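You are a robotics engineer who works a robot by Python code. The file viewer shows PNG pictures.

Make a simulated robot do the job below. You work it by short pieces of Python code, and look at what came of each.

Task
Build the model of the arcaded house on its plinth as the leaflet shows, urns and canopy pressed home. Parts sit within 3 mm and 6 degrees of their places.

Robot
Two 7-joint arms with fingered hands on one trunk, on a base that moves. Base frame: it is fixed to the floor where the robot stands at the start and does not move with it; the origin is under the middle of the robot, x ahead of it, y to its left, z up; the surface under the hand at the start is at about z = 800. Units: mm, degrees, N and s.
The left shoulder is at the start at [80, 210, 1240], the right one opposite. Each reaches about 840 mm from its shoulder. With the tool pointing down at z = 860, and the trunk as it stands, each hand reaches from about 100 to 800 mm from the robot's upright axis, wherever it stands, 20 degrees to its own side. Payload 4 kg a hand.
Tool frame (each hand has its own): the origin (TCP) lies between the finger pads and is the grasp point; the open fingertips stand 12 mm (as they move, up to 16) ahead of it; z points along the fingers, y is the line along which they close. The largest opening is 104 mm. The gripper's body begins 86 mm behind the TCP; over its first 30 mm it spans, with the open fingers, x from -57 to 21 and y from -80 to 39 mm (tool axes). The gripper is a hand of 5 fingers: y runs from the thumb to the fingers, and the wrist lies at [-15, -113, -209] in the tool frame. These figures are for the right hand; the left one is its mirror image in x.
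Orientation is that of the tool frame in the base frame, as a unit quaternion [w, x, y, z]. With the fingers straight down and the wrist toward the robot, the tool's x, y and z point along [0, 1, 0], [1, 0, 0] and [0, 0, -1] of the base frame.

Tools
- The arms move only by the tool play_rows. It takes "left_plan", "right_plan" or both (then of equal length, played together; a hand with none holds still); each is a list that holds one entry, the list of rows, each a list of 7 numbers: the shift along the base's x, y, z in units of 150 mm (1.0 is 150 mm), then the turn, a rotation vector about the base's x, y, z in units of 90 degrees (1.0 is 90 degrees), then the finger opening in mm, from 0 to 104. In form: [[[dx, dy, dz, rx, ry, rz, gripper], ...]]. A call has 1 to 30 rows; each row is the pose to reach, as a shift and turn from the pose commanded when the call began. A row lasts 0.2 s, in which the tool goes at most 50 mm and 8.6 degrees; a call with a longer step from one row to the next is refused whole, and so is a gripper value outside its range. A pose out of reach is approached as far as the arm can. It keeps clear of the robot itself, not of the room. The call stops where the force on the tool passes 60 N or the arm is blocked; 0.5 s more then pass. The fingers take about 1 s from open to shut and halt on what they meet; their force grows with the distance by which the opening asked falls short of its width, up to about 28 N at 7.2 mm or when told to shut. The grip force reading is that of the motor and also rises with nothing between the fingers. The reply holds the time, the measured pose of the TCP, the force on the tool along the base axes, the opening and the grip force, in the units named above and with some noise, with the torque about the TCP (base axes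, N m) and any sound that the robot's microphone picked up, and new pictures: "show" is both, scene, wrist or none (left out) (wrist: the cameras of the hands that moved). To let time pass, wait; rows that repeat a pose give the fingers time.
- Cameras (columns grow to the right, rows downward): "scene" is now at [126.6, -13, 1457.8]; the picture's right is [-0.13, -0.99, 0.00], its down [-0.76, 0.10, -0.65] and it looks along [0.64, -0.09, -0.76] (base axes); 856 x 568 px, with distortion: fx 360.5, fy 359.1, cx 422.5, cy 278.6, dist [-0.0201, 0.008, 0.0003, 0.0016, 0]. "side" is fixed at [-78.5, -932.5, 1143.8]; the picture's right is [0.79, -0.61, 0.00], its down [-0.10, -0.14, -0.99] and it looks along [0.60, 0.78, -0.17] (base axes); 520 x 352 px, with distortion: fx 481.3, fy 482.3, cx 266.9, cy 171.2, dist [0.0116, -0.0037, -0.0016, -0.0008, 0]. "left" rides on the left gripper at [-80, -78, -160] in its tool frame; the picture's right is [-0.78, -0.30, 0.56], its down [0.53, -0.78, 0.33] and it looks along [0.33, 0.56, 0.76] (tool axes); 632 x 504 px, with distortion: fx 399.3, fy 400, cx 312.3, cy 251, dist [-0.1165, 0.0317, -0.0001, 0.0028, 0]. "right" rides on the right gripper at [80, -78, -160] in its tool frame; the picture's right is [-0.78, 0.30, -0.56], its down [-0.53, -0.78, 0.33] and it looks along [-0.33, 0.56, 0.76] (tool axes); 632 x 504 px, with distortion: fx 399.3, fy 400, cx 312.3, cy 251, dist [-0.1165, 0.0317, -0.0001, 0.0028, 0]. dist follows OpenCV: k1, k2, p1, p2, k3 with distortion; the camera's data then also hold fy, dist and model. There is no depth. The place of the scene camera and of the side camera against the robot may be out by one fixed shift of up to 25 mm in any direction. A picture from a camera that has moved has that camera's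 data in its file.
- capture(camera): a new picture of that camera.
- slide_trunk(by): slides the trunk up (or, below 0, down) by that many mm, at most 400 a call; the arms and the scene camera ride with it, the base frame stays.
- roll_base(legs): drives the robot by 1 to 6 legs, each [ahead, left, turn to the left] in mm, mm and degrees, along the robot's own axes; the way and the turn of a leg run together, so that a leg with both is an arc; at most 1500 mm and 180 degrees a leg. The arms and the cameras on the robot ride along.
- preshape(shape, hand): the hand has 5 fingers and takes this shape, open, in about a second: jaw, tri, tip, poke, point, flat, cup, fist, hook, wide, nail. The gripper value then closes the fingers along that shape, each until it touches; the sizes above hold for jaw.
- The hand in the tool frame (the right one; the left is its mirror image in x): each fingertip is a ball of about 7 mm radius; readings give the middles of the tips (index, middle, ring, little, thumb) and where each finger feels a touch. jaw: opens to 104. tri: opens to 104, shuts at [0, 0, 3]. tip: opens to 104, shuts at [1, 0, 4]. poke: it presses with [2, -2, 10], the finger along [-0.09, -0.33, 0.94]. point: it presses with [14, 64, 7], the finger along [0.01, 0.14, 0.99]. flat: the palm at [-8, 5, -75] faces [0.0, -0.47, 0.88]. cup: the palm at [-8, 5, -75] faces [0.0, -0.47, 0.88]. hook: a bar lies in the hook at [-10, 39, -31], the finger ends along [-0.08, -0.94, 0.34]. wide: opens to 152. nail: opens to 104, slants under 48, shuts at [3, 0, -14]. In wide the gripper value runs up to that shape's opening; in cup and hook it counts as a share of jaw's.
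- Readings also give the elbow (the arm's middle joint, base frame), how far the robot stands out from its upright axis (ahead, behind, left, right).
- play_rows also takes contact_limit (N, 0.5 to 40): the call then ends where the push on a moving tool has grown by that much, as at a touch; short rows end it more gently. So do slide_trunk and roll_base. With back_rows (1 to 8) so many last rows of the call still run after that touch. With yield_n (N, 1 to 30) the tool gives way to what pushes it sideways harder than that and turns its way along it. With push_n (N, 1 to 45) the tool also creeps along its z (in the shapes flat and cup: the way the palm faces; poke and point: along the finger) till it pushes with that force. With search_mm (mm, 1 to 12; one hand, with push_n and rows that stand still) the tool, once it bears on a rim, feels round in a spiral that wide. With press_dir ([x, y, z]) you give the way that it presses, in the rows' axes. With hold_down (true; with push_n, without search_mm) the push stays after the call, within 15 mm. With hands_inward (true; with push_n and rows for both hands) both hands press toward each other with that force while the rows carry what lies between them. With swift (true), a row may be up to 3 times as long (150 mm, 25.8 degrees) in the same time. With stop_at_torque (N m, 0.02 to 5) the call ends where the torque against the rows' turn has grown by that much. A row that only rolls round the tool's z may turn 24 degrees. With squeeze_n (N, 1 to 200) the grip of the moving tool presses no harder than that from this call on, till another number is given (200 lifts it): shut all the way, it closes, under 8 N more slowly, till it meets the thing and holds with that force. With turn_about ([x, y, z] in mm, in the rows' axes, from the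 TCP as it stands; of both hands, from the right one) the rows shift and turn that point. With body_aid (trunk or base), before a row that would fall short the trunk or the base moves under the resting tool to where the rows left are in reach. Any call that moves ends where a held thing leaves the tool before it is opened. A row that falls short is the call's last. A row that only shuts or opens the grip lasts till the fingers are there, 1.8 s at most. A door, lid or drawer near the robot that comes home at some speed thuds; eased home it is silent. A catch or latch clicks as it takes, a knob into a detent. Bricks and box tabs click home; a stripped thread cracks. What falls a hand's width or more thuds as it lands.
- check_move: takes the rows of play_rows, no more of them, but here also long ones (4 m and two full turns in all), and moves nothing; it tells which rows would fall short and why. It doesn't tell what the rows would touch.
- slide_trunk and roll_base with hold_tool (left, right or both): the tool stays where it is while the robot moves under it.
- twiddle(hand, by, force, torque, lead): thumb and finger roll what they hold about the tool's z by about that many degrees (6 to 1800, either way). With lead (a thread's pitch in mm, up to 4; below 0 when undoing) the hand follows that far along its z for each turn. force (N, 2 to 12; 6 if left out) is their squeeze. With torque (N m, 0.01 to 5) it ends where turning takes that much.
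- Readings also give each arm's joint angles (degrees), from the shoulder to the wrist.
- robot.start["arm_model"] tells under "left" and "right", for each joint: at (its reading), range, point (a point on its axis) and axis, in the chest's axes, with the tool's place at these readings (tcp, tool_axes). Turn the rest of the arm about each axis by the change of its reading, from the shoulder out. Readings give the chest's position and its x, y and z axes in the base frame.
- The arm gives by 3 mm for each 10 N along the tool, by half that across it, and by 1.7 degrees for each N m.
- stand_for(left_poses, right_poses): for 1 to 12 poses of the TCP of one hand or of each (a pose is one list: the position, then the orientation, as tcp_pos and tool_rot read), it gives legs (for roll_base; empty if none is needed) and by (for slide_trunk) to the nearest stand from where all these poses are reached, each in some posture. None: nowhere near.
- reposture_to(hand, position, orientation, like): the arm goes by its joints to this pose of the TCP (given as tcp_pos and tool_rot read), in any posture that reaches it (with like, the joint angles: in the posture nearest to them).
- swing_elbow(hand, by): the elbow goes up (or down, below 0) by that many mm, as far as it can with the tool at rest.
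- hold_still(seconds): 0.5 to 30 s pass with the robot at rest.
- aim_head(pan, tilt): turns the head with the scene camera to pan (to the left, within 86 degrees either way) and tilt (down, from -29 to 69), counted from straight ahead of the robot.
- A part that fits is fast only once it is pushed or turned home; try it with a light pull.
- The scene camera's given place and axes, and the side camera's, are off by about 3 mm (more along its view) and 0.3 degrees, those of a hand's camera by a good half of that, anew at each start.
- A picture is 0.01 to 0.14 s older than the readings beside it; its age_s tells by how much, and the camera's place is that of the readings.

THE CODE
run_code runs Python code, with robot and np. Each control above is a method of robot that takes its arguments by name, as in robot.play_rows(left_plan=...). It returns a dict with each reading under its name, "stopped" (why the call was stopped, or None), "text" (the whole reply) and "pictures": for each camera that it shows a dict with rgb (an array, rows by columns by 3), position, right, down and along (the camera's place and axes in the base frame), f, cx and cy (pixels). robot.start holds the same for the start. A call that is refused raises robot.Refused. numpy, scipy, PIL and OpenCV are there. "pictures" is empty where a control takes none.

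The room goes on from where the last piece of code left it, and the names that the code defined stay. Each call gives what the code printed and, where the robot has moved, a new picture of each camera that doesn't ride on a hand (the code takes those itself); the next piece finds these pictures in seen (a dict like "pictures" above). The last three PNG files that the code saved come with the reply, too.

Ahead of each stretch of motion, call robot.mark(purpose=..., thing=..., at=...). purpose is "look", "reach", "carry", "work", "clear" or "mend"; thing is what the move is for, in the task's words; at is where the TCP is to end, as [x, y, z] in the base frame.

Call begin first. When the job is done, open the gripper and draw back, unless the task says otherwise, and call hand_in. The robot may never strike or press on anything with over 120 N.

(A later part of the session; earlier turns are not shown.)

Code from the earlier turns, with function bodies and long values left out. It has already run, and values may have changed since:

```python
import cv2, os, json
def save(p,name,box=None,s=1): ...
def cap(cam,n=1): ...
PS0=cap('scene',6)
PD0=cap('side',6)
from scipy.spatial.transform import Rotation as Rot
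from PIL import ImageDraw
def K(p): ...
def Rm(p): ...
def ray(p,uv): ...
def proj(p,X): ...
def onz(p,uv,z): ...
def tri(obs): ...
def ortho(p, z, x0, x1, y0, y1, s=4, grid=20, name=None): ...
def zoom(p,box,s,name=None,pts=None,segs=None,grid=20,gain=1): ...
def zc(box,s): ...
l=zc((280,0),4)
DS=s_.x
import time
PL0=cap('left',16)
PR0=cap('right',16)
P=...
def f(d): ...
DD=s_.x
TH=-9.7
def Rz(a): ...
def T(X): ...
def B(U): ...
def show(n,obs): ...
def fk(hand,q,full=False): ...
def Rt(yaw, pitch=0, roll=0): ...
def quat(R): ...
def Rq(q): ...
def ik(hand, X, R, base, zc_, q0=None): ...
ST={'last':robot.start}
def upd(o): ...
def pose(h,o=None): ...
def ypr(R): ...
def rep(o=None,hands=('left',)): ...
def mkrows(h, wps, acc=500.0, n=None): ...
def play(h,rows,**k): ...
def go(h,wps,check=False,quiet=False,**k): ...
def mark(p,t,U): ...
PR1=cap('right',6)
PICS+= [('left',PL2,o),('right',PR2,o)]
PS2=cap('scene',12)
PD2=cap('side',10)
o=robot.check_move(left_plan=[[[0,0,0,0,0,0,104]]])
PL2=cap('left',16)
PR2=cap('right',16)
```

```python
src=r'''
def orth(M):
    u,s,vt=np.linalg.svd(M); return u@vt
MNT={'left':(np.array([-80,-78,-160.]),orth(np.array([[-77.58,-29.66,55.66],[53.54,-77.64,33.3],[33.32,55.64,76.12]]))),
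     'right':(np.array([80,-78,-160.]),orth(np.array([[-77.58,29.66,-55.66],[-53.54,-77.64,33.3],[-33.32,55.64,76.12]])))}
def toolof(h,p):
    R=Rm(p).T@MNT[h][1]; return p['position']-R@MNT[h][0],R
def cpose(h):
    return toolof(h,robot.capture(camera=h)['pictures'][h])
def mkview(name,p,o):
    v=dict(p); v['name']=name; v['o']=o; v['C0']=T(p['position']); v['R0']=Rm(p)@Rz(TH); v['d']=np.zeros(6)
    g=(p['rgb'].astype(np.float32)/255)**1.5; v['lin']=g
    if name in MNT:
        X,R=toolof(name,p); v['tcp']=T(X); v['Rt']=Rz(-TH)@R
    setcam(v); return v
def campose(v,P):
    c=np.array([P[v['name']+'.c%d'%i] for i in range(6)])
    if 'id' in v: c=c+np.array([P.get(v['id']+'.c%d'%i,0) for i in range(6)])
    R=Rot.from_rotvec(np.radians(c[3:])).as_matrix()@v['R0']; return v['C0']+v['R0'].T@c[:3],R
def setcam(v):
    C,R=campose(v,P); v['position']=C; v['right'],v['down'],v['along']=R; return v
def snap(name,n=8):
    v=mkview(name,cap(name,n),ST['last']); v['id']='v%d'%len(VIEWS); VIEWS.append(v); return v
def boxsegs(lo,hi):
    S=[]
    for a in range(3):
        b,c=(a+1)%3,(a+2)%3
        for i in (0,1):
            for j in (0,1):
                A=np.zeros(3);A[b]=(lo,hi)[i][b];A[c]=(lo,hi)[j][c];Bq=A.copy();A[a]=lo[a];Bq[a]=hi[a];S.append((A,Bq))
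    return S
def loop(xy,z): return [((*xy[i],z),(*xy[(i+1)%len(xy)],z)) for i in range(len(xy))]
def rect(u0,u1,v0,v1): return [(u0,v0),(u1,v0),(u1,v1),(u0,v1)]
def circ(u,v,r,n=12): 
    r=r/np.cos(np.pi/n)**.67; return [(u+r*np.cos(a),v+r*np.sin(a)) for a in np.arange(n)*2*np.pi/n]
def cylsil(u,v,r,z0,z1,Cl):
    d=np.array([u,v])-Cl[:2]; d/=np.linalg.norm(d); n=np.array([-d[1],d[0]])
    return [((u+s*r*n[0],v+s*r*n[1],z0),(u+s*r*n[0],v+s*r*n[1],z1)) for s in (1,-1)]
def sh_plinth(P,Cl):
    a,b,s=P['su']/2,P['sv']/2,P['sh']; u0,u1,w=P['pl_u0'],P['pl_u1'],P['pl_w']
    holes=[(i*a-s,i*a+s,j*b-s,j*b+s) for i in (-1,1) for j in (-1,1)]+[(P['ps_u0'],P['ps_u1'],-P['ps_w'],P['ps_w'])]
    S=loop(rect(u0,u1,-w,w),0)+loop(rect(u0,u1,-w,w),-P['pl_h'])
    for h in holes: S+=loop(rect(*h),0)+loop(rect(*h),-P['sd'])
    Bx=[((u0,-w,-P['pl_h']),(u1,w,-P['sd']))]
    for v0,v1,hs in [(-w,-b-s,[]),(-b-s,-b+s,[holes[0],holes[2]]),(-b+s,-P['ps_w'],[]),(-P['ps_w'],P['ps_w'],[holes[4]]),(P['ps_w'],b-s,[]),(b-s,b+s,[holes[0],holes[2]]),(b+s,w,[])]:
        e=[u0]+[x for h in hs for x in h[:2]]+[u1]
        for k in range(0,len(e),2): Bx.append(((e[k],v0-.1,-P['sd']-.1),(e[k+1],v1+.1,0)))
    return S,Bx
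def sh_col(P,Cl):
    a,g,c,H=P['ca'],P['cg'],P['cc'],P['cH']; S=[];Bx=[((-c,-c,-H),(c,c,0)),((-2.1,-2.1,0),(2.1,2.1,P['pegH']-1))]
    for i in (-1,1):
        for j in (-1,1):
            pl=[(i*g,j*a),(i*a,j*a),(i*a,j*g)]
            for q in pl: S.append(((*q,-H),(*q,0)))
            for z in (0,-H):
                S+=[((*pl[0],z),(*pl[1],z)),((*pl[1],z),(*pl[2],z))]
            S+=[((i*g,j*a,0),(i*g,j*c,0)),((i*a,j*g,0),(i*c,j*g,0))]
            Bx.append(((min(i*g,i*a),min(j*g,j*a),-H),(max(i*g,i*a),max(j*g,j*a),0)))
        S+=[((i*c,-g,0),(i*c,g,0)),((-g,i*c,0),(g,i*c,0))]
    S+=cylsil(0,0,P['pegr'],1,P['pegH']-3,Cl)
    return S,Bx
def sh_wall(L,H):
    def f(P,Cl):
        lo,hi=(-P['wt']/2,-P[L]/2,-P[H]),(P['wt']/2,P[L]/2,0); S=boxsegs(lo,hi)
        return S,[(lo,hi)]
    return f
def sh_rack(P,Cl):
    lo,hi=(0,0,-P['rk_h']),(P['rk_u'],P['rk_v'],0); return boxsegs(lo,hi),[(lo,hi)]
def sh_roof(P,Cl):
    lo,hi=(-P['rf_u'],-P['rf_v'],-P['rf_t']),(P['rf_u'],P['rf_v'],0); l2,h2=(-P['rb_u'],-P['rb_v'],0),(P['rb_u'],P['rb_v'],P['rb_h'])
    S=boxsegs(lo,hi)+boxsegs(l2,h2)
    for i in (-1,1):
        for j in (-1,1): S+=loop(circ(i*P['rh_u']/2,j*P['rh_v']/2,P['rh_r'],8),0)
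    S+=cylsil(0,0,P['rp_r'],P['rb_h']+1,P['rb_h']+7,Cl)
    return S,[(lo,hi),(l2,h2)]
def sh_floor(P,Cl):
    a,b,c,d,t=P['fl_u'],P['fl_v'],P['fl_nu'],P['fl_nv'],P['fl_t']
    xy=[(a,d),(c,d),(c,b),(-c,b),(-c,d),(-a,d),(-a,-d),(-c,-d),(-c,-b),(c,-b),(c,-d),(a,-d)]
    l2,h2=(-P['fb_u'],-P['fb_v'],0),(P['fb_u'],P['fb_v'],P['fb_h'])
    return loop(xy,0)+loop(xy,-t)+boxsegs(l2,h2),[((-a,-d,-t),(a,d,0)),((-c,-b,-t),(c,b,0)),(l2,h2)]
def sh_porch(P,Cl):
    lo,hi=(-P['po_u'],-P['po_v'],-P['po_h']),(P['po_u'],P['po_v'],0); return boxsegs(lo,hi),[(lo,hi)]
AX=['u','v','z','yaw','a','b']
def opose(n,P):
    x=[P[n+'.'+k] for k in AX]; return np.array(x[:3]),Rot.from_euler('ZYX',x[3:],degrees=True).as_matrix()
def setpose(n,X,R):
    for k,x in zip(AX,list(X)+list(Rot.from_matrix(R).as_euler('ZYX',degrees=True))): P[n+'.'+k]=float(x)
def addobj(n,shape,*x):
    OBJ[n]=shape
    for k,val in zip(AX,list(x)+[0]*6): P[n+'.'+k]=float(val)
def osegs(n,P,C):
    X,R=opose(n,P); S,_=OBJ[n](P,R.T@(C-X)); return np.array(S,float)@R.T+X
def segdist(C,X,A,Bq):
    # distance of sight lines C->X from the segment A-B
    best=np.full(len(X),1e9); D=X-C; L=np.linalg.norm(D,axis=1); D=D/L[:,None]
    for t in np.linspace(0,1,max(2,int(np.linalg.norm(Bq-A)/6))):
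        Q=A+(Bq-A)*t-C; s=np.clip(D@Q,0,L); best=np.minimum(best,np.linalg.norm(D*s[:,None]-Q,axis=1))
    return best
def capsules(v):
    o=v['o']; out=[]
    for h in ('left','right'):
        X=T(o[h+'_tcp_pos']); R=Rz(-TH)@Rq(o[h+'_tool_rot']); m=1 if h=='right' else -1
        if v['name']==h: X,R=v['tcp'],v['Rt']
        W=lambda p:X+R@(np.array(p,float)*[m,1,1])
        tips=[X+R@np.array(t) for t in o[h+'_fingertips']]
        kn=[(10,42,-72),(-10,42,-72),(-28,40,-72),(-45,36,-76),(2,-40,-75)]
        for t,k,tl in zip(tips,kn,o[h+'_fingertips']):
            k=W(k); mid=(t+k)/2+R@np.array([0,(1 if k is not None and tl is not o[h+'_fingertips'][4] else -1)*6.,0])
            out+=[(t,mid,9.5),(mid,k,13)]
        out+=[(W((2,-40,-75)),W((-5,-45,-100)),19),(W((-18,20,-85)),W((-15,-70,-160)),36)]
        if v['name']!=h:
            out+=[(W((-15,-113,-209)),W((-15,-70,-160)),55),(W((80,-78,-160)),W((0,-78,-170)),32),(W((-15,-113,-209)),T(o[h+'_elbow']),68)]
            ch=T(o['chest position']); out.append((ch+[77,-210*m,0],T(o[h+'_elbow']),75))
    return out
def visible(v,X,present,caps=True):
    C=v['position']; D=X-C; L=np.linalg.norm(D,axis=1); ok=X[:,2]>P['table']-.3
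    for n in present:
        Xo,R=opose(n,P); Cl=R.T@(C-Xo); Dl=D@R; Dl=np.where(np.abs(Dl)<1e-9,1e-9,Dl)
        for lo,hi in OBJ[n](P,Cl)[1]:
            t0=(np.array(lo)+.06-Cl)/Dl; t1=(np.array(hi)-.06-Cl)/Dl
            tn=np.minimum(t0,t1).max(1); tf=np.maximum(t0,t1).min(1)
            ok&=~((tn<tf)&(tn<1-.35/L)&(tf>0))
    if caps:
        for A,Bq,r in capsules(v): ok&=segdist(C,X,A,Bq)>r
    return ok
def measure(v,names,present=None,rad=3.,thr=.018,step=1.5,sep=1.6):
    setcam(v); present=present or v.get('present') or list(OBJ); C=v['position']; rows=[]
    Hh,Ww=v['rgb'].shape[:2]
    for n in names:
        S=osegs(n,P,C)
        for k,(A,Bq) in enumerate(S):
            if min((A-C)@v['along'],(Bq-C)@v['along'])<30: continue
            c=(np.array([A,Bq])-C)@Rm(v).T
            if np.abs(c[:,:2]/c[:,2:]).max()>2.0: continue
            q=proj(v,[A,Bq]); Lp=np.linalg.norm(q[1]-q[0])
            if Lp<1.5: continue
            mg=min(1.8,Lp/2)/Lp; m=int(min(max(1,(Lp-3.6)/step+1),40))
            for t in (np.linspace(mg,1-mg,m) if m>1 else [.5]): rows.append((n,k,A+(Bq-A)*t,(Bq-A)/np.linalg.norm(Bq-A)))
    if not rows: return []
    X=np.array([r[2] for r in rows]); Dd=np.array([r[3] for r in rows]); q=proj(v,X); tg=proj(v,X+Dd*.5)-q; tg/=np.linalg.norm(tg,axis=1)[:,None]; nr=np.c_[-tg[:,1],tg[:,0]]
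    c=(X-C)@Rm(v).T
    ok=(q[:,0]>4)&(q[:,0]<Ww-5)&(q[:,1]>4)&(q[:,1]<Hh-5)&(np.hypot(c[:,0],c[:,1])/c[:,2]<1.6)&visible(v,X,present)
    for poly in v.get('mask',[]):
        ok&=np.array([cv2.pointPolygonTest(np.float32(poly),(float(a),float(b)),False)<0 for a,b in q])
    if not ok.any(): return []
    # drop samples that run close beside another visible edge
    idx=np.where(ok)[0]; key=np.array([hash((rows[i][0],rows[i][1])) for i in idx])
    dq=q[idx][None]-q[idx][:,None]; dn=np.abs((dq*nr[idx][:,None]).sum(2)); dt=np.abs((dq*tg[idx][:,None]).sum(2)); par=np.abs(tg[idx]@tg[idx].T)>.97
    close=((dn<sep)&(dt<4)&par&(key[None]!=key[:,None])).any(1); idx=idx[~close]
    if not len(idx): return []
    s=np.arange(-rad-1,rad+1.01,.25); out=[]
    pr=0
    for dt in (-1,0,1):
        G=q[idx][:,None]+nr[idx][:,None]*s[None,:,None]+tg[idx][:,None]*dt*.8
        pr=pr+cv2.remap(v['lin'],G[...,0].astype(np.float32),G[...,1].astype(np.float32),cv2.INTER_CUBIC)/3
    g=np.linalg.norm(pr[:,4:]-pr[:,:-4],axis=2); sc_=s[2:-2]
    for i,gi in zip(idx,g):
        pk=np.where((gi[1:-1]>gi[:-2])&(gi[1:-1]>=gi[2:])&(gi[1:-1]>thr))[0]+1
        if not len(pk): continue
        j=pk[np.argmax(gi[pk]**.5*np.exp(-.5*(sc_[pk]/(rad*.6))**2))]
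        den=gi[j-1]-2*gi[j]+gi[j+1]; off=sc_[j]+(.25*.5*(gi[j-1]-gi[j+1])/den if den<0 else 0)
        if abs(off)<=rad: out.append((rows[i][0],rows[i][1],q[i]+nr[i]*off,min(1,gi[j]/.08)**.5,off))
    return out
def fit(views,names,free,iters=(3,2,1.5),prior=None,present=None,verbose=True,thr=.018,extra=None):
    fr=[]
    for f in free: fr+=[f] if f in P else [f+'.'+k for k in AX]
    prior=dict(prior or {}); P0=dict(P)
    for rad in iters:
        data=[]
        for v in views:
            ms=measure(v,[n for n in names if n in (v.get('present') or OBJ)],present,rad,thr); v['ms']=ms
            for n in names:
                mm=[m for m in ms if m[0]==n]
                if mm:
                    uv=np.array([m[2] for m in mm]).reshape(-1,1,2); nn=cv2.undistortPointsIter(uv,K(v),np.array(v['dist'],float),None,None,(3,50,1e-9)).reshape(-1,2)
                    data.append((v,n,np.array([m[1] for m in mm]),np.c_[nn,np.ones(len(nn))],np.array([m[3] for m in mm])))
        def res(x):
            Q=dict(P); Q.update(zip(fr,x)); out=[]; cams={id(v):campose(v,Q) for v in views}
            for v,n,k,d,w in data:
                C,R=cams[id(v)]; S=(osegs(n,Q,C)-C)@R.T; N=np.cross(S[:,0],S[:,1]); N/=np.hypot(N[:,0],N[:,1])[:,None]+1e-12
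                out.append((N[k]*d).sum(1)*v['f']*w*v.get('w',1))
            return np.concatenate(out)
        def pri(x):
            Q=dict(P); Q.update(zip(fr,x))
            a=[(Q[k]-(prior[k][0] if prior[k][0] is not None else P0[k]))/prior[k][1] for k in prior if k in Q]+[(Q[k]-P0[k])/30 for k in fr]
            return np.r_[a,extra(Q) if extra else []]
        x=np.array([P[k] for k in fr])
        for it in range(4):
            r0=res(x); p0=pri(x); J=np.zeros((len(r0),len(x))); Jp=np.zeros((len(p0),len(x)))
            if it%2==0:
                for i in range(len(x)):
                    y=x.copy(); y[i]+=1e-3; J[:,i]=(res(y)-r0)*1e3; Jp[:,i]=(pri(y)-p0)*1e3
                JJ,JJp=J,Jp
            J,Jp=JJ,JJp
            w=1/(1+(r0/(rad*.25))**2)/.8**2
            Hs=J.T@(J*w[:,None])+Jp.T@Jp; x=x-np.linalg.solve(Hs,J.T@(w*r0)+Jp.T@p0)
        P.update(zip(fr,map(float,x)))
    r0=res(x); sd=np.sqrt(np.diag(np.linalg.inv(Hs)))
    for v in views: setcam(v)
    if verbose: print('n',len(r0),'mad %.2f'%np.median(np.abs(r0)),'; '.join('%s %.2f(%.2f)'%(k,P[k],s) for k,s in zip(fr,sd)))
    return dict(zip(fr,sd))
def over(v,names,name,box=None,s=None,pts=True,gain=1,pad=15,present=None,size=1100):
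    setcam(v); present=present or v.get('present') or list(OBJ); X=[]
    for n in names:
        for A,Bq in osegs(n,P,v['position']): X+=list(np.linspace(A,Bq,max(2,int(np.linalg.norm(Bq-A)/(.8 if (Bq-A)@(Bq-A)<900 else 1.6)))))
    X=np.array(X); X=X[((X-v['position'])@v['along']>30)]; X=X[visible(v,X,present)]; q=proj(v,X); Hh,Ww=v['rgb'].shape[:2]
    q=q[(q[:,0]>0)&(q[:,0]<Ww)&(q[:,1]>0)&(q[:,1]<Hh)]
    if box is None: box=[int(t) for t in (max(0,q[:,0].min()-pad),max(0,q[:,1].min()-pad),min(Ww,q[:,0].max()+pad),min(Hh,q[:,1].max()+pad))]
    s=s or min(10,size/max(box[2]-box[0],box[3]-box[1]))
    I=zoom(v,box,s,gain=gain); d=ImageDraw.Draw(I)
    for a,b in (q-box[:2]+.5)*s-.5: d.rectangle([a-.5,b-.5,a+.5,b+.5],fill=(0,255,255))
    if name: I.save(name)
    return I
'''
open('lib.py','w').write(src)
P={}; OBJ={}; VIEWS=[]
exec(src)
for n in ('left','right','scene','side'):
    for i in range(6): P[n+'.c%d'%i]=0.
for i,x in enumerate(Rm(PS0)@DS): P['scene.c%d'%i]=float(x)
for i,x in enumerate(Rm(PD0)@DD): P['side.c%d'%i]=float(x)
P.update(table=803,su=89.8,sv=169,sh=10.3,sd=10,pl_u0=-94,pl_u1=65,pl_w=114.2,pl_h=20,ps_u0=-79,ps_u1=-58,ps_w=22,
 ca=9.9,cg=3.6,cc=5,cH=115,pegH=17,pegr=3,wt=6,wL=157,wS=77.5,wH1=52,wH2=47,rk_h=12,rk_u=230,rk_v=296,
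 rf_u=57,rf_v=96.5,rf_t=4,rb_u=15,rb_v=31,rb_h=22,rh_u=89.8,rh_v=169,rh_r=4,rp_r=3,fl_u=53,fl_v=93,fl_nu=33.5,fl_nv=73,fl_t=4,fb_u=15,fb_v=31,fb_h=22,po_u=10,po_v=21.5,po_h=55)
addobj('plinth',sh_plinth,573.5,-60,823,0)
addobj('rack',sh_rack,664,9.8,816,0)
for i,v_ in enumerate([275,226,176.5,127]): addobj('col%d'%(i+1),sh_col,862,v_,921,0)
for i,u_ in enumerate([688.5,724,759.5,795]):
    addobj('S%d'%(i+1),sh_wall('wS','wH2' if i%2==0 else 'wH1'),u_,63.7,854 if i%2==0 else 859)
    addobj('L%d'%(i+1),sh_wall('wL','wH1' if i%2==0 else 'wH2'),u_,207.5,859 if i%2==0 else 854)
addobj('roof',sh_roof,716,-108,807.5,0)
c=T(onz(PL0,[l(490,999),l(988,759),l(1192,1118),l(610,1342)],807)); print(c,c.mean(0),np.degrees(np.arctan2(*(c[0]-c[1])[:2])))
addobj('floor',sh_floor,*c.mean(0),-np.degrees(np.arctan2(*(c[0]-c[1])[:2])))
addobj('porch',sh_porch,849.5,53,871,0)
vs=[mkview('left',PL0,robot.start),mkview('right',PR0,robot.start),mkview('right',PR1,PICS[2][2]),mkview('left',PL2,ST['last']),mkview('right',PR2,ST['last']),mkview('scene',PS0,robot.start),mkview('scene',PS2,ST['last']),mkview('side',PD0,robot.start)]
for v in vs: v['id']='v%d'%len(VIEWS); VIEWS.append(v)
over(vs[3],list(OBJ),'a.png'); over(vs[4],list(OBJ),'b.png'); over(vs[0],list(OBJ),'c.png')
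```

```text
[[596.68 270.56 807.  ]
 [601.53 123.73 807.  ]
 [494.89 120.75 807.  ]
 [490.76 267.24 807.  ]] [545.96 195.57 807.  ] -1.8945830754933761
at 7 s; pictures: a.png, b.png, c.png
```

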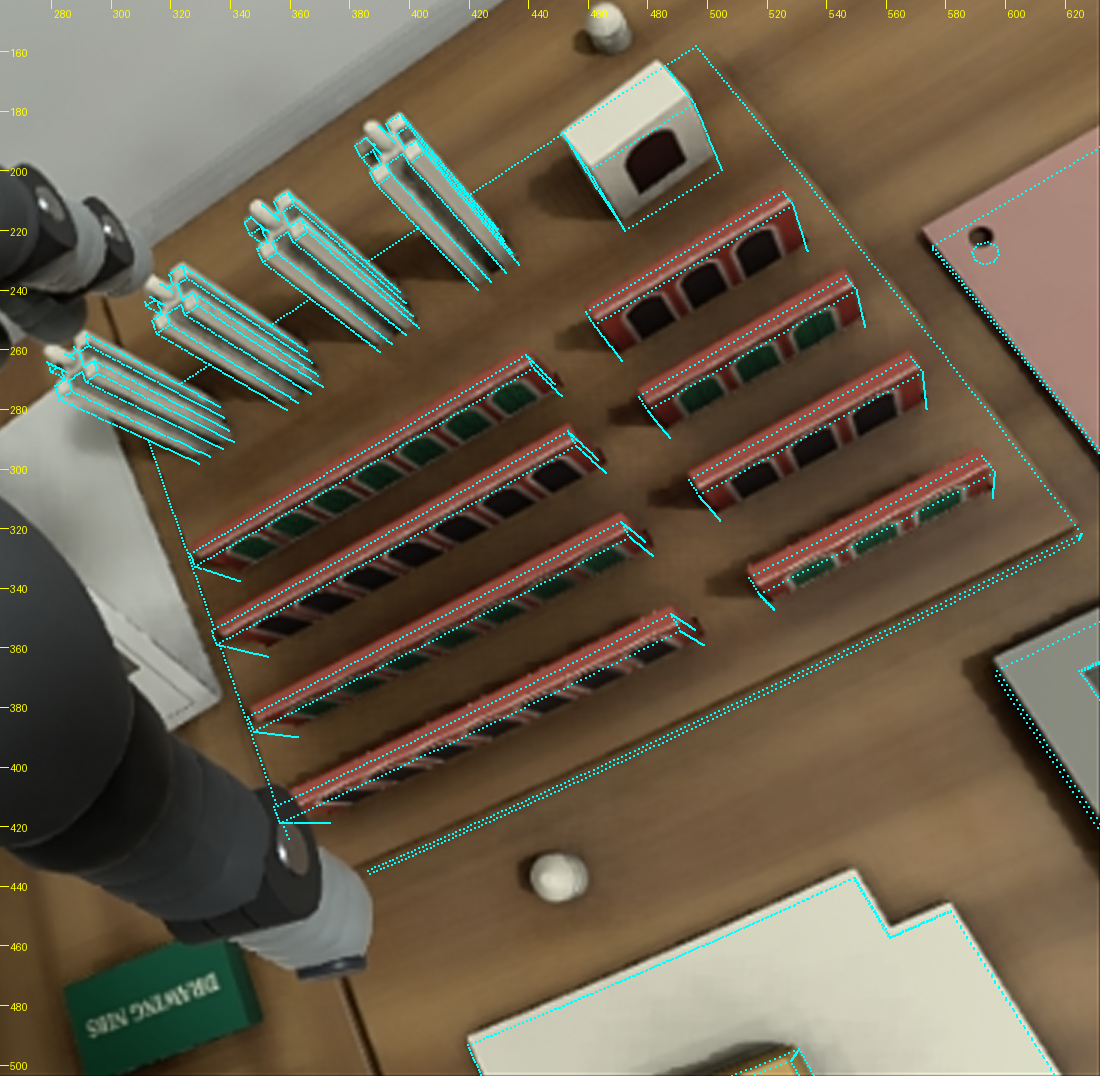

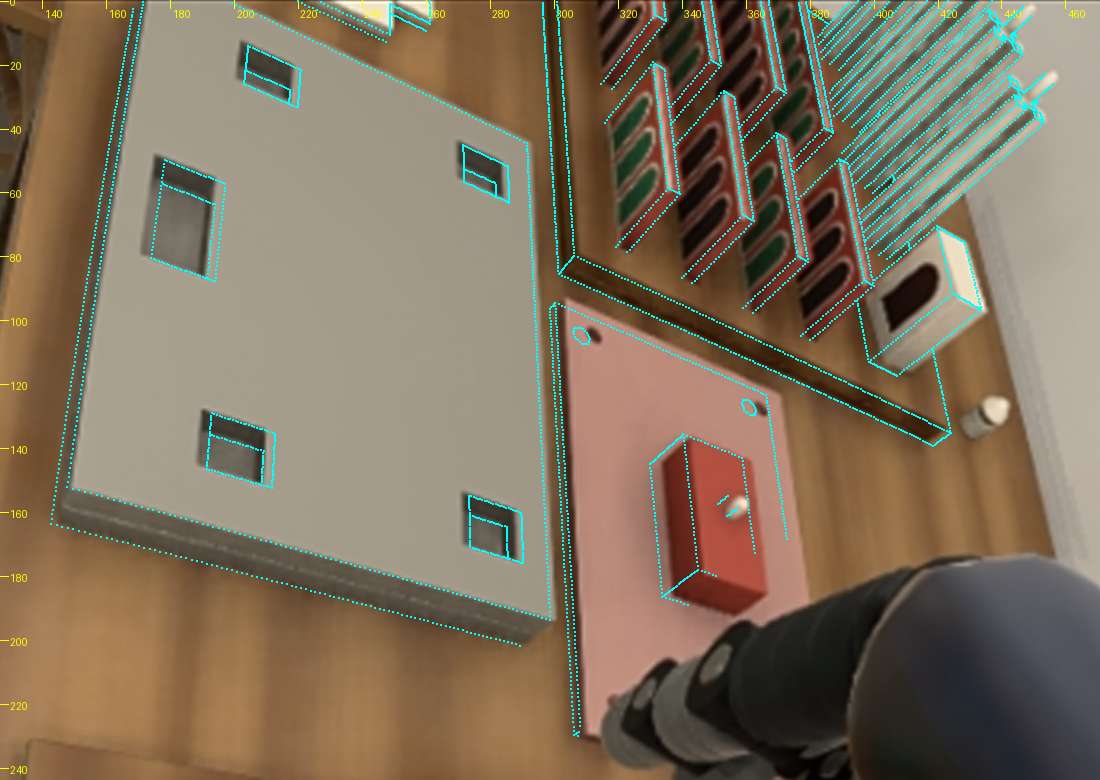

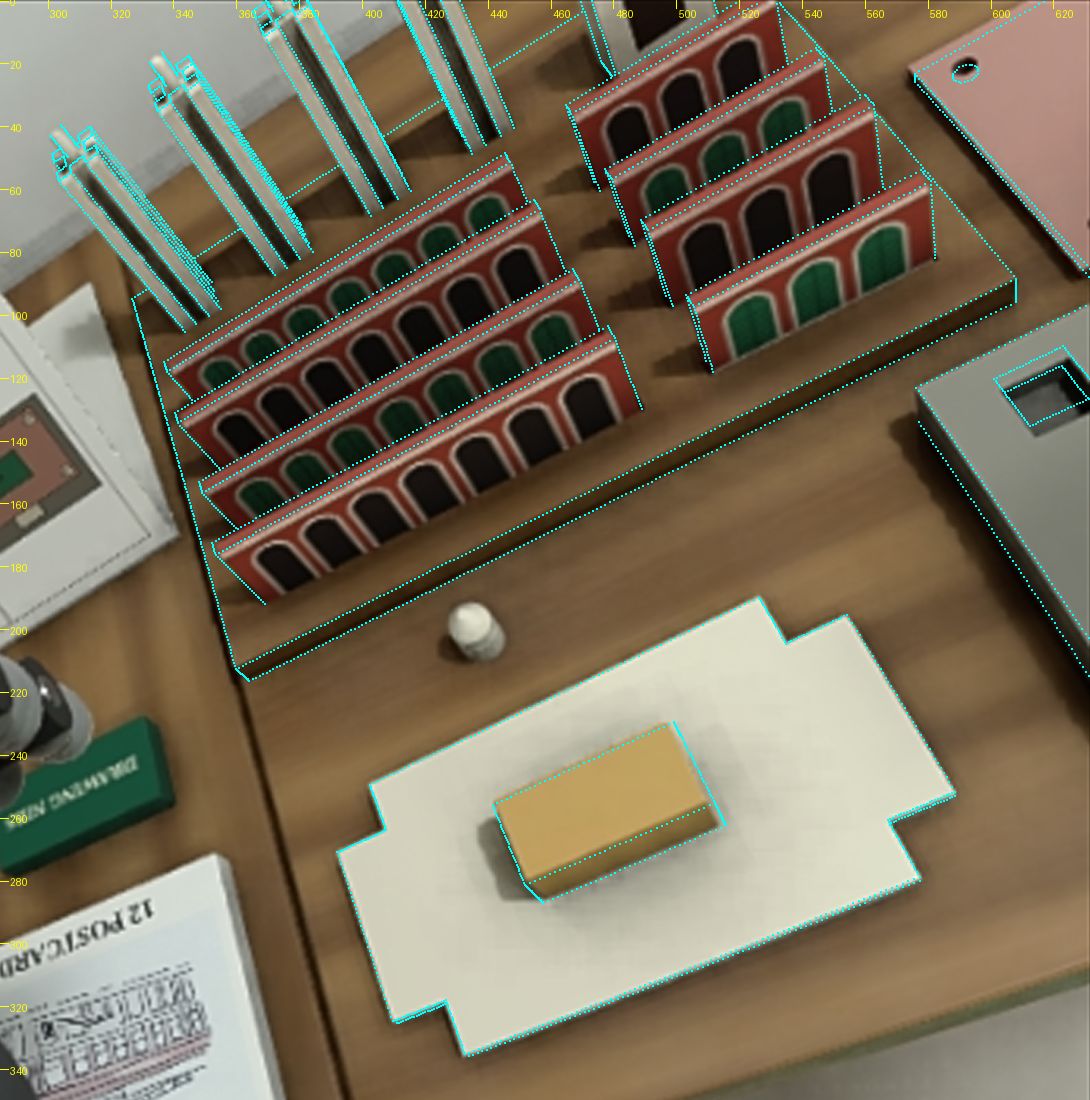

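```python
P.update({'plinth.u':570.8,'pl_u0':-91,'pl_u1':68,'ps_u0':-79.5,'ps_u1':-58.5,'roof.u':721,'wL':153.5,'pl_h':19,'table':802})
for i in range(1,5): P['L%d.v'%i]=205.8
def camprior(views,sp=.25,sr=.03):
    pr={}
    for n in set(v['name'] for v in views):
        for i in range(6):
            pr[n+'.c%d'%i]=((0,1.7) if i<3 else (0,.17)) if n in MNT else ((None,20) if i<3 else (0,.3))
    for v in views:
        for i in range(6): P.setdefault(v['id']+'.c%d'%i,0.); pr[v['id']+'.c%d'%i]=(0,sp if i<3 else sr)
    return pr
def P4(n): return [n+'.'+k for k in ('u','v','z','yaw')]
names=['plinth','roof','floor','porch','rack']
dims=['su','sv','sh','sd','pl_u0','pl_u1','pl_w','pl_h','ps_u0','ps_u1','ps_w','rf_u','rf_v','rb_u','rb_v','rb_h','rh_u','rh_v','rh_r','fl_u','fl_v','fl_nu','fl_nv','fb_u','fb_v','fb_h','po_u','po_v','rk_h']
pr=camprior(vs)
t0=time.time()
fit(vs,names,sum([P4(n) for n in names],[])+dims+[k for k in pr if not k.startswith('v')],iters=(4,3,2,1.5),prior=pr); print(time.time()-t0)
over(vs[3],list(OBJ),'a.png'); over(vs[4],list(OBJ),'b.png'); over(vs[1],list(OBJ),'c.png')
```

```text
n 5258 mad 0.15 plinth.u 567.28(0.18); plinth.v -58.06(0.20); plinth.z 819.03(1.20); plinth.yaw 0.32(0.04); roof.u 716.71(0.19); roof.v -105.84(0.17); roof.z 805.73(1.22); roof.yaw -0.45(0.07); floor.u 541.12(0.30); floor.v 199.44(0.28); floor.z 803.87(1.21); floor.yaw 2.04(0.05); porch.u 849.91(0.37); porch.v 57.27(0.25); porch.z 865.77(1.23); porch.yaw 4.62(0.44); rack.u 661.65(0.29); rack.v 11.81(0.25); rack.z 813.56(1.22); rack.yaw 0.41(0.06); su 90.10(0.12); sv 169.69(0.15); sh 10.48(0.04); sd 9.60(0.16); pl_u0 -90.04(0.10); pl_u1 69.94(0.11); pl_w 114.79(0.09); pl_h 19.00(30.00); ps_u0 -79.41(0.11); ps_u1 -58.69(0.15); ps_w 22.26(0.12); rf_u 58.54(0.10); rf_v 98.50(0.10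); rb_u 15.75(0.09); rb_v 31.67(0.14); rb_h 19.74(0.17); rh_u 89.52(0.43); rh_v 169.31(0.42); rh_r 3.99(0.15); fl_u 53.95(0.08); fl_v 93.97(0.09); fl_nu 34.12(0.10); fl_nv 74.16(0.11); fb_u 14.86(0.07); fb_v 29.78(0.12); fb_h 25.93(0.18); po_u 10.09(0.13); po_v 21.48(0.09); rk_h 12.00(30.00); right.c0 -2.48(0.72); right.c1 0.27(0.53); right.c2 0.71(0.92); right.c3 -0.05(0.04); right.c4 0.16(0.03); right.c5 0.28(0.03); side.c0 -8.61(2.01); side.c1 11.46(1.75); side.c2 0.10(1.84); side.c3 0.17(0.06); side.c4 0.23(0.10); side.c5 0.26(0.06); left.c0 -3.79(0.90); left.c1 4.52(0.65); left.c2 -2.01(1.01); left.c3 0.33(0.05); left.c4 -0.20(0.08); left.c5 0.06(0.04); scene.c0 0.19(1.07); scene.c1 19.42(1.31); scene.c2 3.02(0.98); scene.c3 -0.14(0.08); scene.c4 0.11(0.07); scene.c5 0.37(0.04)
9.633213758468628
at 7 s; pictures: a.png, b.png, c.png
```

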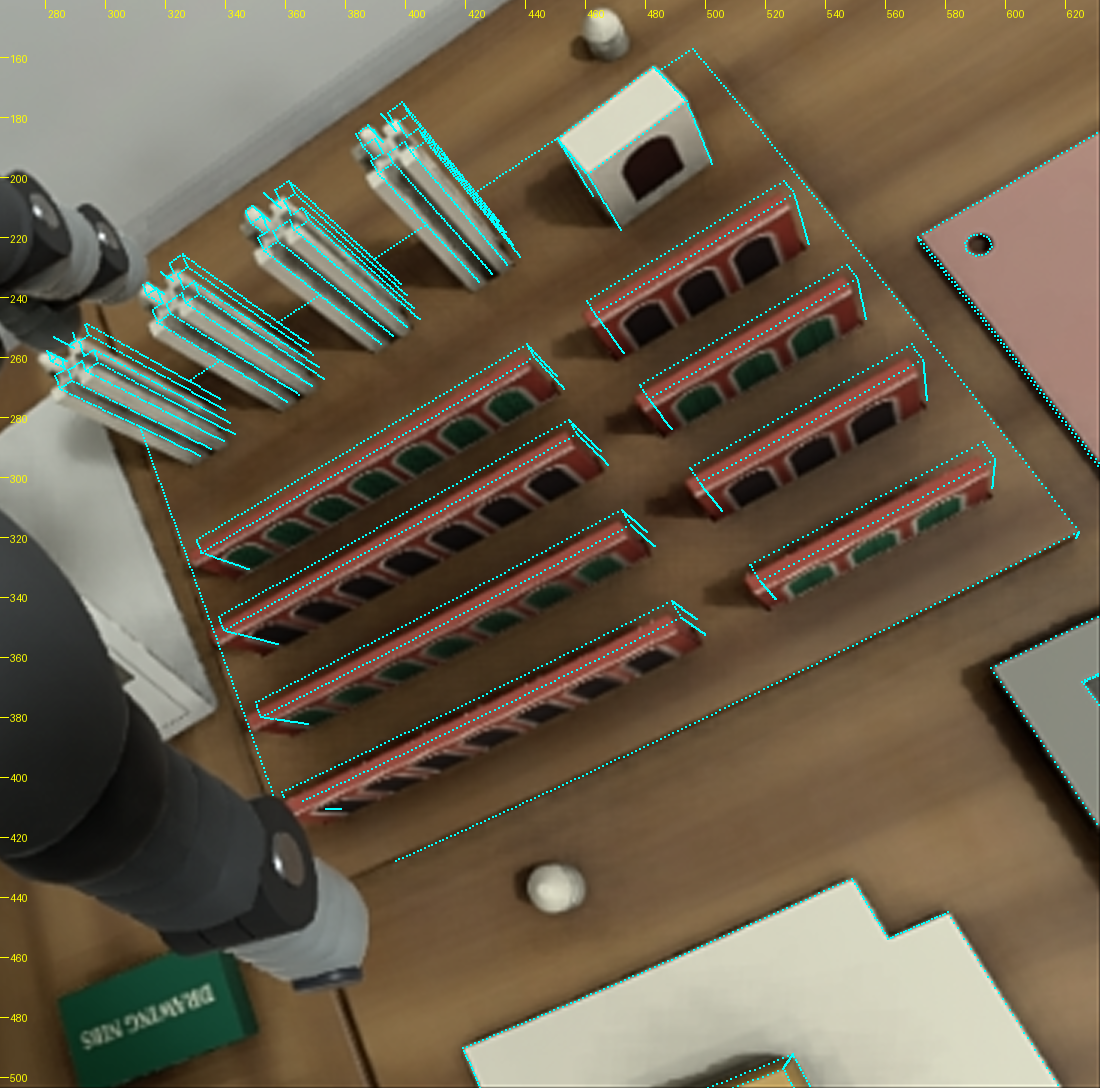

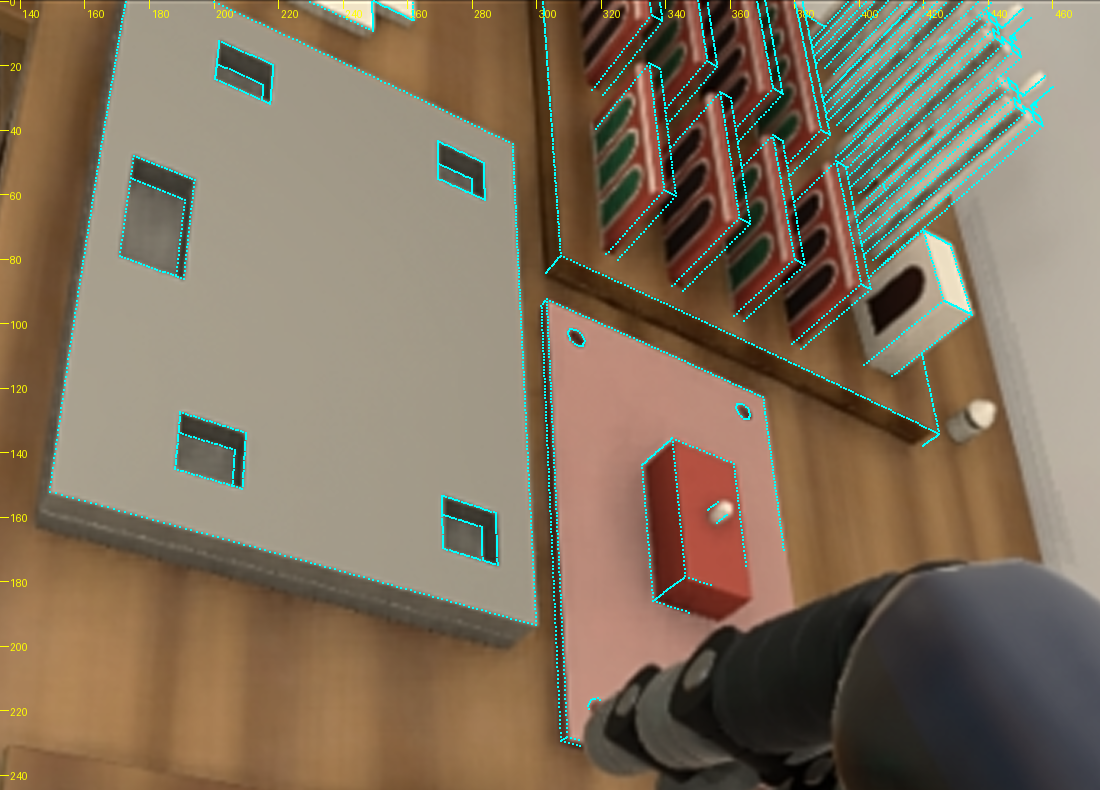

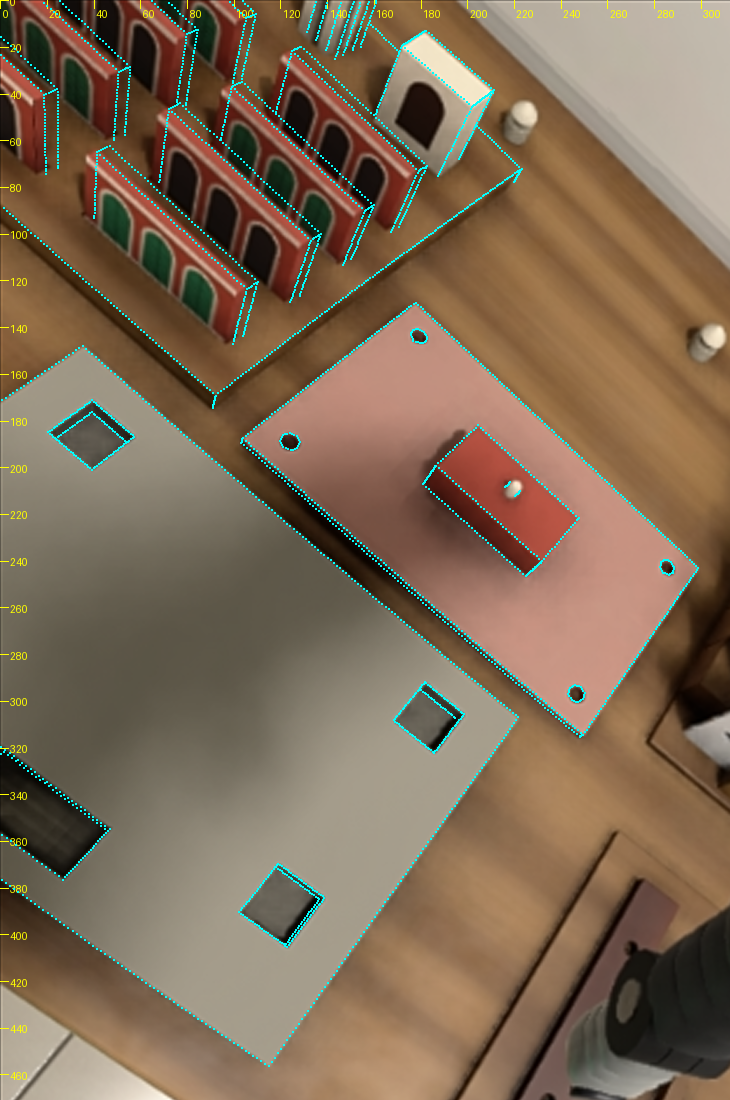

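```python
def campose(v,P):
    c=np.array([P[v['name']+'.c%d'%i] for i in range(6)])
    if 'id' in v: c=c+np.array([P.get(v['id']+'.c%d'%i,0) for i in range(6)])
    R=Rot.from_rotvec(np.radians(c[3:])).as_matrix()@v['R0']; C=v['C0']+v['R0'].T@c[:3]
    if 'grp' in v:
        g=v['grp']; G=Rz(P[g+'.yaw']); c0=np.array([600,0,0.]); C=G@(C-c0)+c0+[P[g+'.u'],P[g+'.v'],0]; R=R@G.T
    return C,R
P.update({'g0.u':0.,'g0.v':0.,'g0.yaw':0.})
for i in (0,1,2,5,7): vs[i]['grp']='g0'
P.update(su=90,sv=170,sh=10.5,sd=10,pl_u0=-90,pl_u1=70,pl_w=115,pl_h=20,table=797,rh_u=90,rh_v=170,fl_u=54,fl_v=94,fl_nu=34,fl_nv=74,fb_u=15,fb_v=30,fb_h=26,rb_u=16,rb_v=32,rb_h=20)
pr=camprior(vs)
fit(vs,names,sum([P4(n) for n in names],[])+['ps_u0','ps_u1','ps_w','rf_u','rf_v','rf_t','fl_t','rk_h','po_u','po_v','g0.u','g0.v','g0.yaw']+[k for k in pr if not k.startswith('v')],iters=(2,1.5),prior=pr)
def tipsover(v,name,box,s,h=None):
    h=h or v['name']; o=v['o']; I=zoom(setcam(v),box,s,gain=1.4); d=ImageDraw.Draw(I)
    v0=dict(v); v0['position']=v['C0']; v0['right'],v0['down'],v0['along']=v['R0']
    for vv,col in ((v,(0,255,255)),(v0,(255,255,0))):
        for t in o[h+'_fingertips']:
            X=v['tcp']+v['Rt']@np.array(t); a=X-vv['position']; a/=np.linalg.norm(a); e1=np.cross(a,[0,0,1]); e1/=np.linalg.norm(e1); e2=np.cross(a,e1)
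            q=proj(vv,[X+7*(np.cos(w)*e1+np.sin(w)*e2) for w in np.linspace(0,6.28,30)])
            for x,y in (q-box[:2]+.5)*s-.5: d.ellipse([x-1,y-1,x+1,y+1],fill=col)
    I.save(name)
tipsover(vs[0],'a.png',(220,180,410,490),4); tipsover(vs[1],'b.png',(220,180,410,490),4)
```

```text
n 5331 mad 0.15 plinth.u 569.99(0.65); plinth.v -56.87(0.26); plinth.z 819.14(1.21); plinth.yaw -0.10(0.09); roof.u 719.36(0.59); roof.v -105.70(0.17); roof.z 805.50(1.22); roof.yaw -0.88(0.12); floor.u 545.49(1.04); floor.v 200.95(0.33); floor.z 804.18(1.22); floor.yaw 1.81(0.12); porch.u 853.67(0.84); porch.v 56.72(0.33); porch.z 865.55(1.23); porch.yaw 3.82(0.41); rack.u 664.92(0.76); rack.v 12.67(0.22); rack.z 813.47(1.22); rack.yaw -0.10(0.10); ps_u0 -79.43(0.11); ps_u1 -58.64(0.13); ps_w 22.40(0.11); rf_u 58.53(0.17); rf_v 98.66(0.11); rf_t 4.00(30.00); fl_t 4.85(0.19); rk_h 13.58(0.17); po_u 9.98(0.11); po_v 21.59(0.09); g0.u 0.79(0.18); g0.v 1.29(0.23); g0.yaw -0.08(0.03); right.c0 -1.35(0.72); right.c1 -0.78(0.60); right.c2 1.57(0.94); right.c3 0.09(0.06); right.c4 0.12(0.04); right.c5 -0.01(0.07); side.c0 -11.71(2.03); side.c1 11.61(1.71); side.c2 0.44(1.93); side.c3 0.14(0.06); side.c4 -0.06(0.12); side.c5 0.14(0.06); left.c0 -4.00(0.94); left.c1 3.42(0.85); left.c2 -0.81(1.08); left.c3 0.07(0.08); left.c4 -0.13(0.08); left.c5 0.03(0.08); scene.c0 -3.79(1.27); scene.c1 16.27(1.39); scene.c2 4.42(1.04); scene.c3 -0.06(0.07); scene.c4 -0.21(0.09); scene.c5 0.07(0.08)
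at 7 s; pictures: a.png, b.png
```

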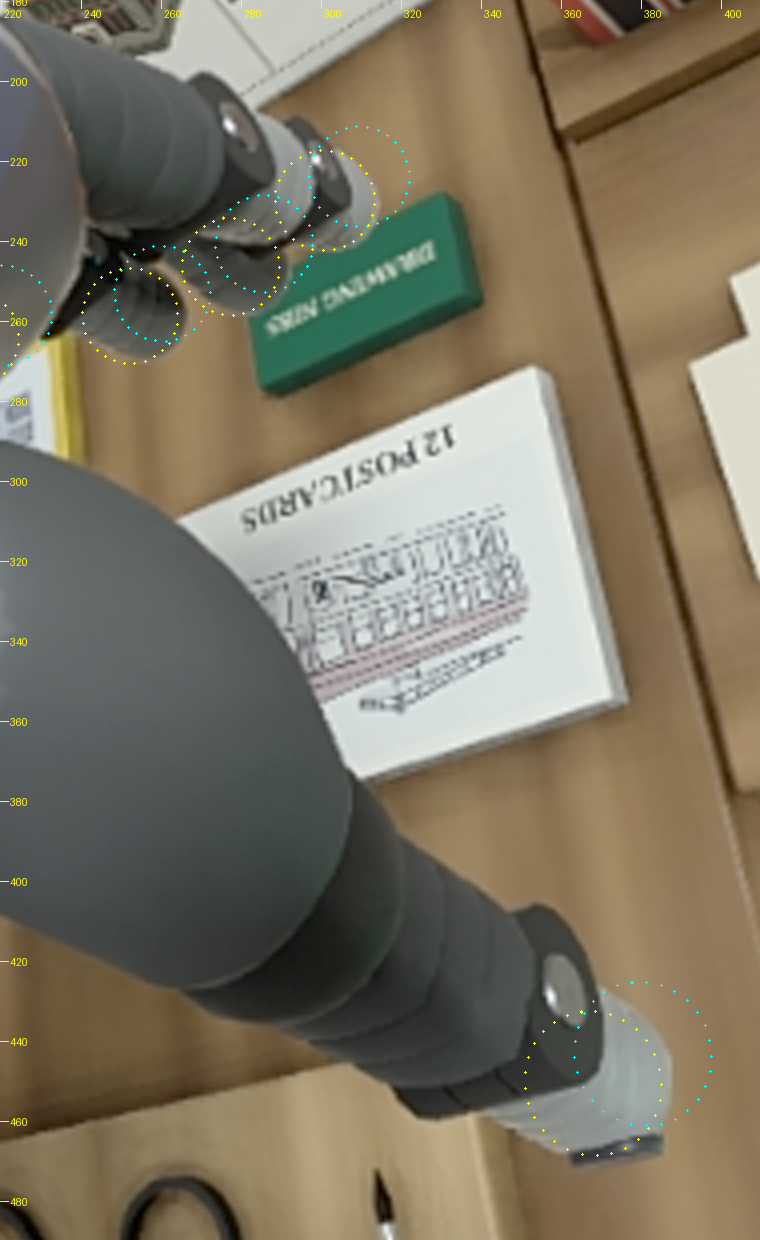

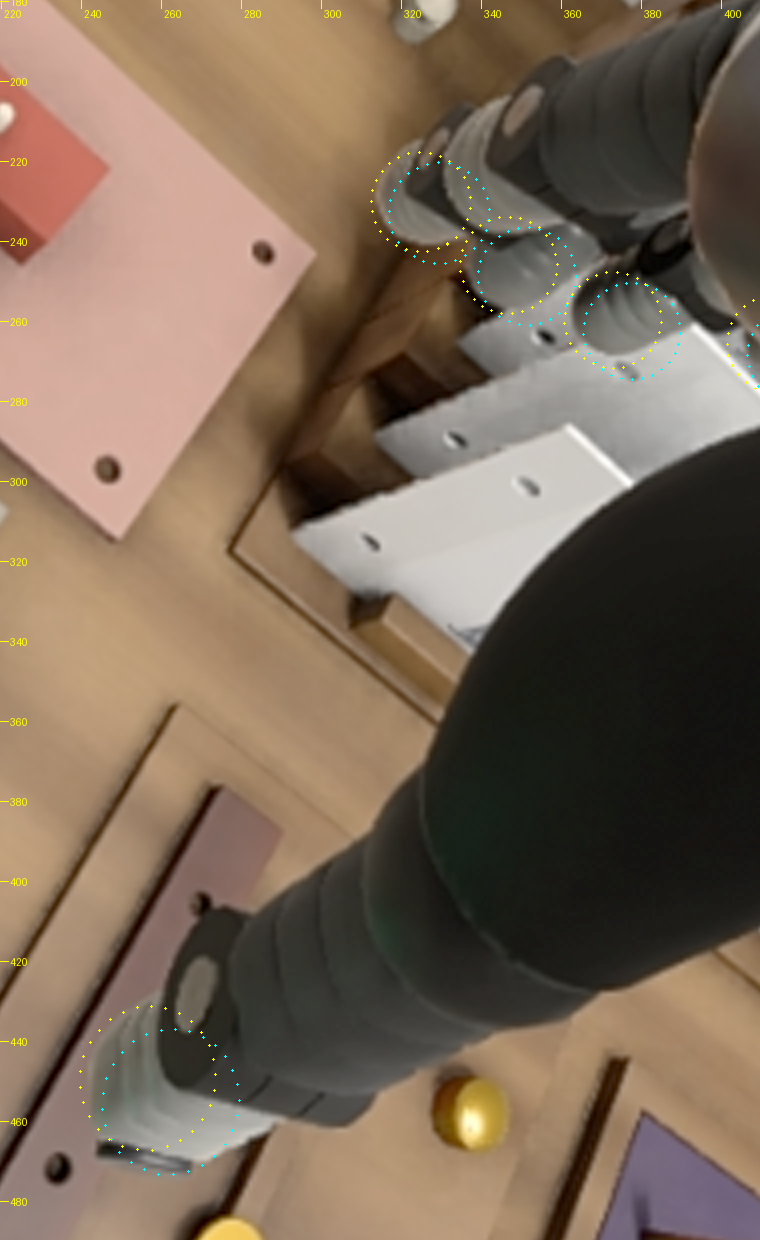

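```python
def tipuv(v,Q,t):
    C,R=campose(dict(name=v['name'],C0=v['C0'],R0=v['R0']),Q); w=dict(v); w['position']=C; w['right'],w['down'],w['along']=R
    return proj(w,v['tcp']+v['Rt']@np.array(t))[0]
Z={k:0. for k in P}
TIPC=[]
for v,h,offs in ((vs[0],'left',{0:(1.5,-.3),1:(1.5,-.3),2:(1.5,-.8),4:(2.3,-1)}),(vs[1],'right',{0:(1.5,-1.3),1:(1.3,-1.3),2:(1.2,-2),4:(2.5,0)})):
    for i,d in offs.items():
        t=v['o'][h+'_fingertips'][i]; TIPC.append((v,t,tipuv(v,Z,t)+d))
tipx=lambda Q:np.concatenate([(tipuv(v,Q,t)-uv)/1.0 for v,t,uv in TIPC])
pr=camprior(vs,.5,.05)
fit(vs,names,sum([P4(n) for n in names],[])+['rf_t','fl_t','rk_h']+['g0.u','g0.v','g0.yaw']+list(pr),iters=(2,2,1.5),prior=pr,extra=tipx)
print(tipx(P))
```

```text
n 5249 mad 0.12 plinth.u 571.42(0.52); plinth.v -59.47(0.48); plinth.z 819.31(0.52); plinth.yaw -0.18(0.07); roof.u 720.98(0.53); roof.v -108.37(0.50); roof.z 805.46(0.55); roof.yaw -0.87(0.10); floor.u 547.05(0.65); floor.v 198.11(0.49); floor.z 804.90(0.54); floor.yaw 1.84(0.10); porch.u 855.79(0.62); porch.v 54.51(0.55); porch.z 865.28(0.59); porch.yaw 3.87(0.38); rack.u 666.81(0.55); rack.v 10.33(0.49); rack.z 813.28(0.55); rack.yaw -0.17(0.08); rf_t 4.00(30.00); fl_t 4.95(0.17); rk_h 13.57(0.16); g0.u 0.49(0.50); g0.v 0.68(0.52); g0.yaw 0.02(0.05); right.c0 -0.84(0.29); right.c1 0.78(0.34); right.c2 2.20(0.55); right.c3 0.06(0.05); right.c4 -0.00(0.05); right.c5 -0.16(0.05); side.c0 -11.82(2.09); side.c1 11.32(1.42); side.c2 -0.89(2.01); side.c3 0.15(0.07); side.c4 -0.20(0.11); side.c5 0.04(0.08); left.c0 -0.91(0.40); left.c1 -0.05(0.39); left.c2 -0.80(0.59); left.c3 0.09(0.08); left.c4 0.05(0.08); left.c5 -0.09(0.06); scene.c0 -1.24(1.37); scene.c1 15.06(1.18); scene.c2 4.89(0.74); scene.c3 -0.09(0.09); scene.c4 -0.20(0.10); scene.c5 -0.04(0.07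); v0.c0 -0.53(0.40); v0.c1 -0.04(0.41); v0.c2 -0.61(0.40); v0.c3 0.01(0.04); v0.c4 0.01(0.04); v0.c5 0.04(0.04); v1.c0 0.69(0.38); v1.c1 -0.47(0.40); v1.c2 0.12(0.37); v1.c3 -0.04(0.04); v1.c4 -0.04(0.04); v1.c5 0.03(0.04); v2.c0 -0.49(0.37); v2.c1 0.09(0.40); v2.c2 -0.03(0.43); v2.c3 0.02(0.04); v2.c4 0.01(0.04); v2.c5 -0.05(0.04); v3.c0 -0.43(0.41); v3.c1 0.42(0.44); v3.c2 0.32(0.41); v3.c3 0.01(0.05); v3.c4 0.03(0.04); v3.c5 -0.05(0.04); v4.c0 -0.47(0.41); v4.c1 0.68(0.41); v4.c2 0.41(0.40); v4.c3 0.03(0.04); v4.c4 0.04(0.04); v4.c5 0.01(0.04); v5.c0 -0.19(0.46); v5.c1 0.08(0.46); v5.c2 -0.07(0.44); v5.c3 0.00(0.04); v5.c4 0.01(0.04); v5.c5 -0.01(0.04); v6.c0 0.19(0.46); v6.c1 -0.08(0.46); v6.c2 0.07(0.44); v6.c3 -0.01(0.04); v6.c4 -0.02(0.04); v6.c5 0.01(0.04); v7.c0 -0.00(0.50); v7.c1 -0.00(0.50); v7.c2 -0.00(0.50); v7.c3 0.00(0.05); v7.c4 -0.01(0.05); v7.c5 0.00(0.05)
[ 0.5  -0.16  0.55 -0.18  0.62  0.32  0.26 -0.65  0.05 -0.74  0.46 -0.61  0.82  0.16 -0.64  0.52]
at 7 s; pictures: none, as the robot has not moved
```

```python
P['table']=798.5; P['rf_t']=6;P['fl_t']=5; P['rk_h']=14
cols=['col%d'%i for i in range(1,5)]; SW=['S%d'%i for i in range(1,5)]; LW=['L%d'%i for i in range(1,5)]
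for n in cols: P[n+'.z']=917.5; P[n+'.u']=863.5; P[n+'.v']+=1
for n in SW+LW: P[n+'.z']-=3; P[n+'.u']+=1.5; P[n+'.v']+=.5
hv=[vs[i] for i in (0,1,2,3,4)]
fit(vs,cols,sum([P4(n) for n in cols],[])+['ca','cg','cc'],iters=(3,2,1.5,1.2))
fit(hv,SW+LW,sum([P4(n) for n in SW+LW],[])+['wL','wS','wt'],iters=(2.5,2,1.5,1.2))
over(vs[3],cols,'a.png'); over(vs[3],SW+LW,'b.png',size=1400); over(vs[1],SW+LW,'c.png',size=1400)
```

```text
n 3459 mad 0.13 col1.u 867.70(0.20); col1.v 279.40(0.17); col1.z 915.92(0.36); col1.yaw 0.49(0.67); col2.u 867.43(0.16); col2.v 229.39(0.12); col2.z 916.09(0.32); col2.yaw 0.38(0.56); col3.u 867.25(0.13); col3.v 179.40(0.11); col3.z 916.06(0.31); col3.yaw -0.09(0.58); col4.u 866.89(0.12); col4.v 129.38(0.12); col4.z 916.45(0.35); col4.yaw 0.10(0.65); ca 9.77(0.03); cg 3.54(0.04); cc 5.07(0.21)
n 3214 mad 0.21 S1.u 691.35(0.09); S1.v 64.74(0.13); S1.z 850.34(0.16); S1.yaw -0.22(0.14); S2.u 727.12(0.12); S2.v 64.40(0.14); S2.z 854.77(0.17); S2.yaw -0.01(0.15); S3.u 763.96(0.15); S3.v 64.68(0.14); S3.z 847.40(0.22); S3.yaw -0.28(0.18); S4.u 798.55(0.20); S4.v 64.07(0.17); S4.z 855.19(0.23); S4.yaw 0.11(0.21); L1.u 691.81(0.10); L1.v 206.46(0.18); L1.z 854.41(0.15); L1.yaw -0.24(0.08); L2.u 727.72(0.12); L2.v 207.01(0.25); L2.z 850.46(0.17); L2.yaw -0.15(0.10); L3.u 763.55(0.16); L3.v 206.62(0.24); L3.z 854.51(0.18); L3.yaw -0.10(0.11); L4.u 796.00(0.31); L4.v 203.99(0.33); L4.z 851.33(0.32); L4.yaw 0.29(0.18); wL 151.84(0.30); wS 77.35(0.16); wt 6.21(0.06)
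at 7 s; pictures: a.png, b.png, c.png
```

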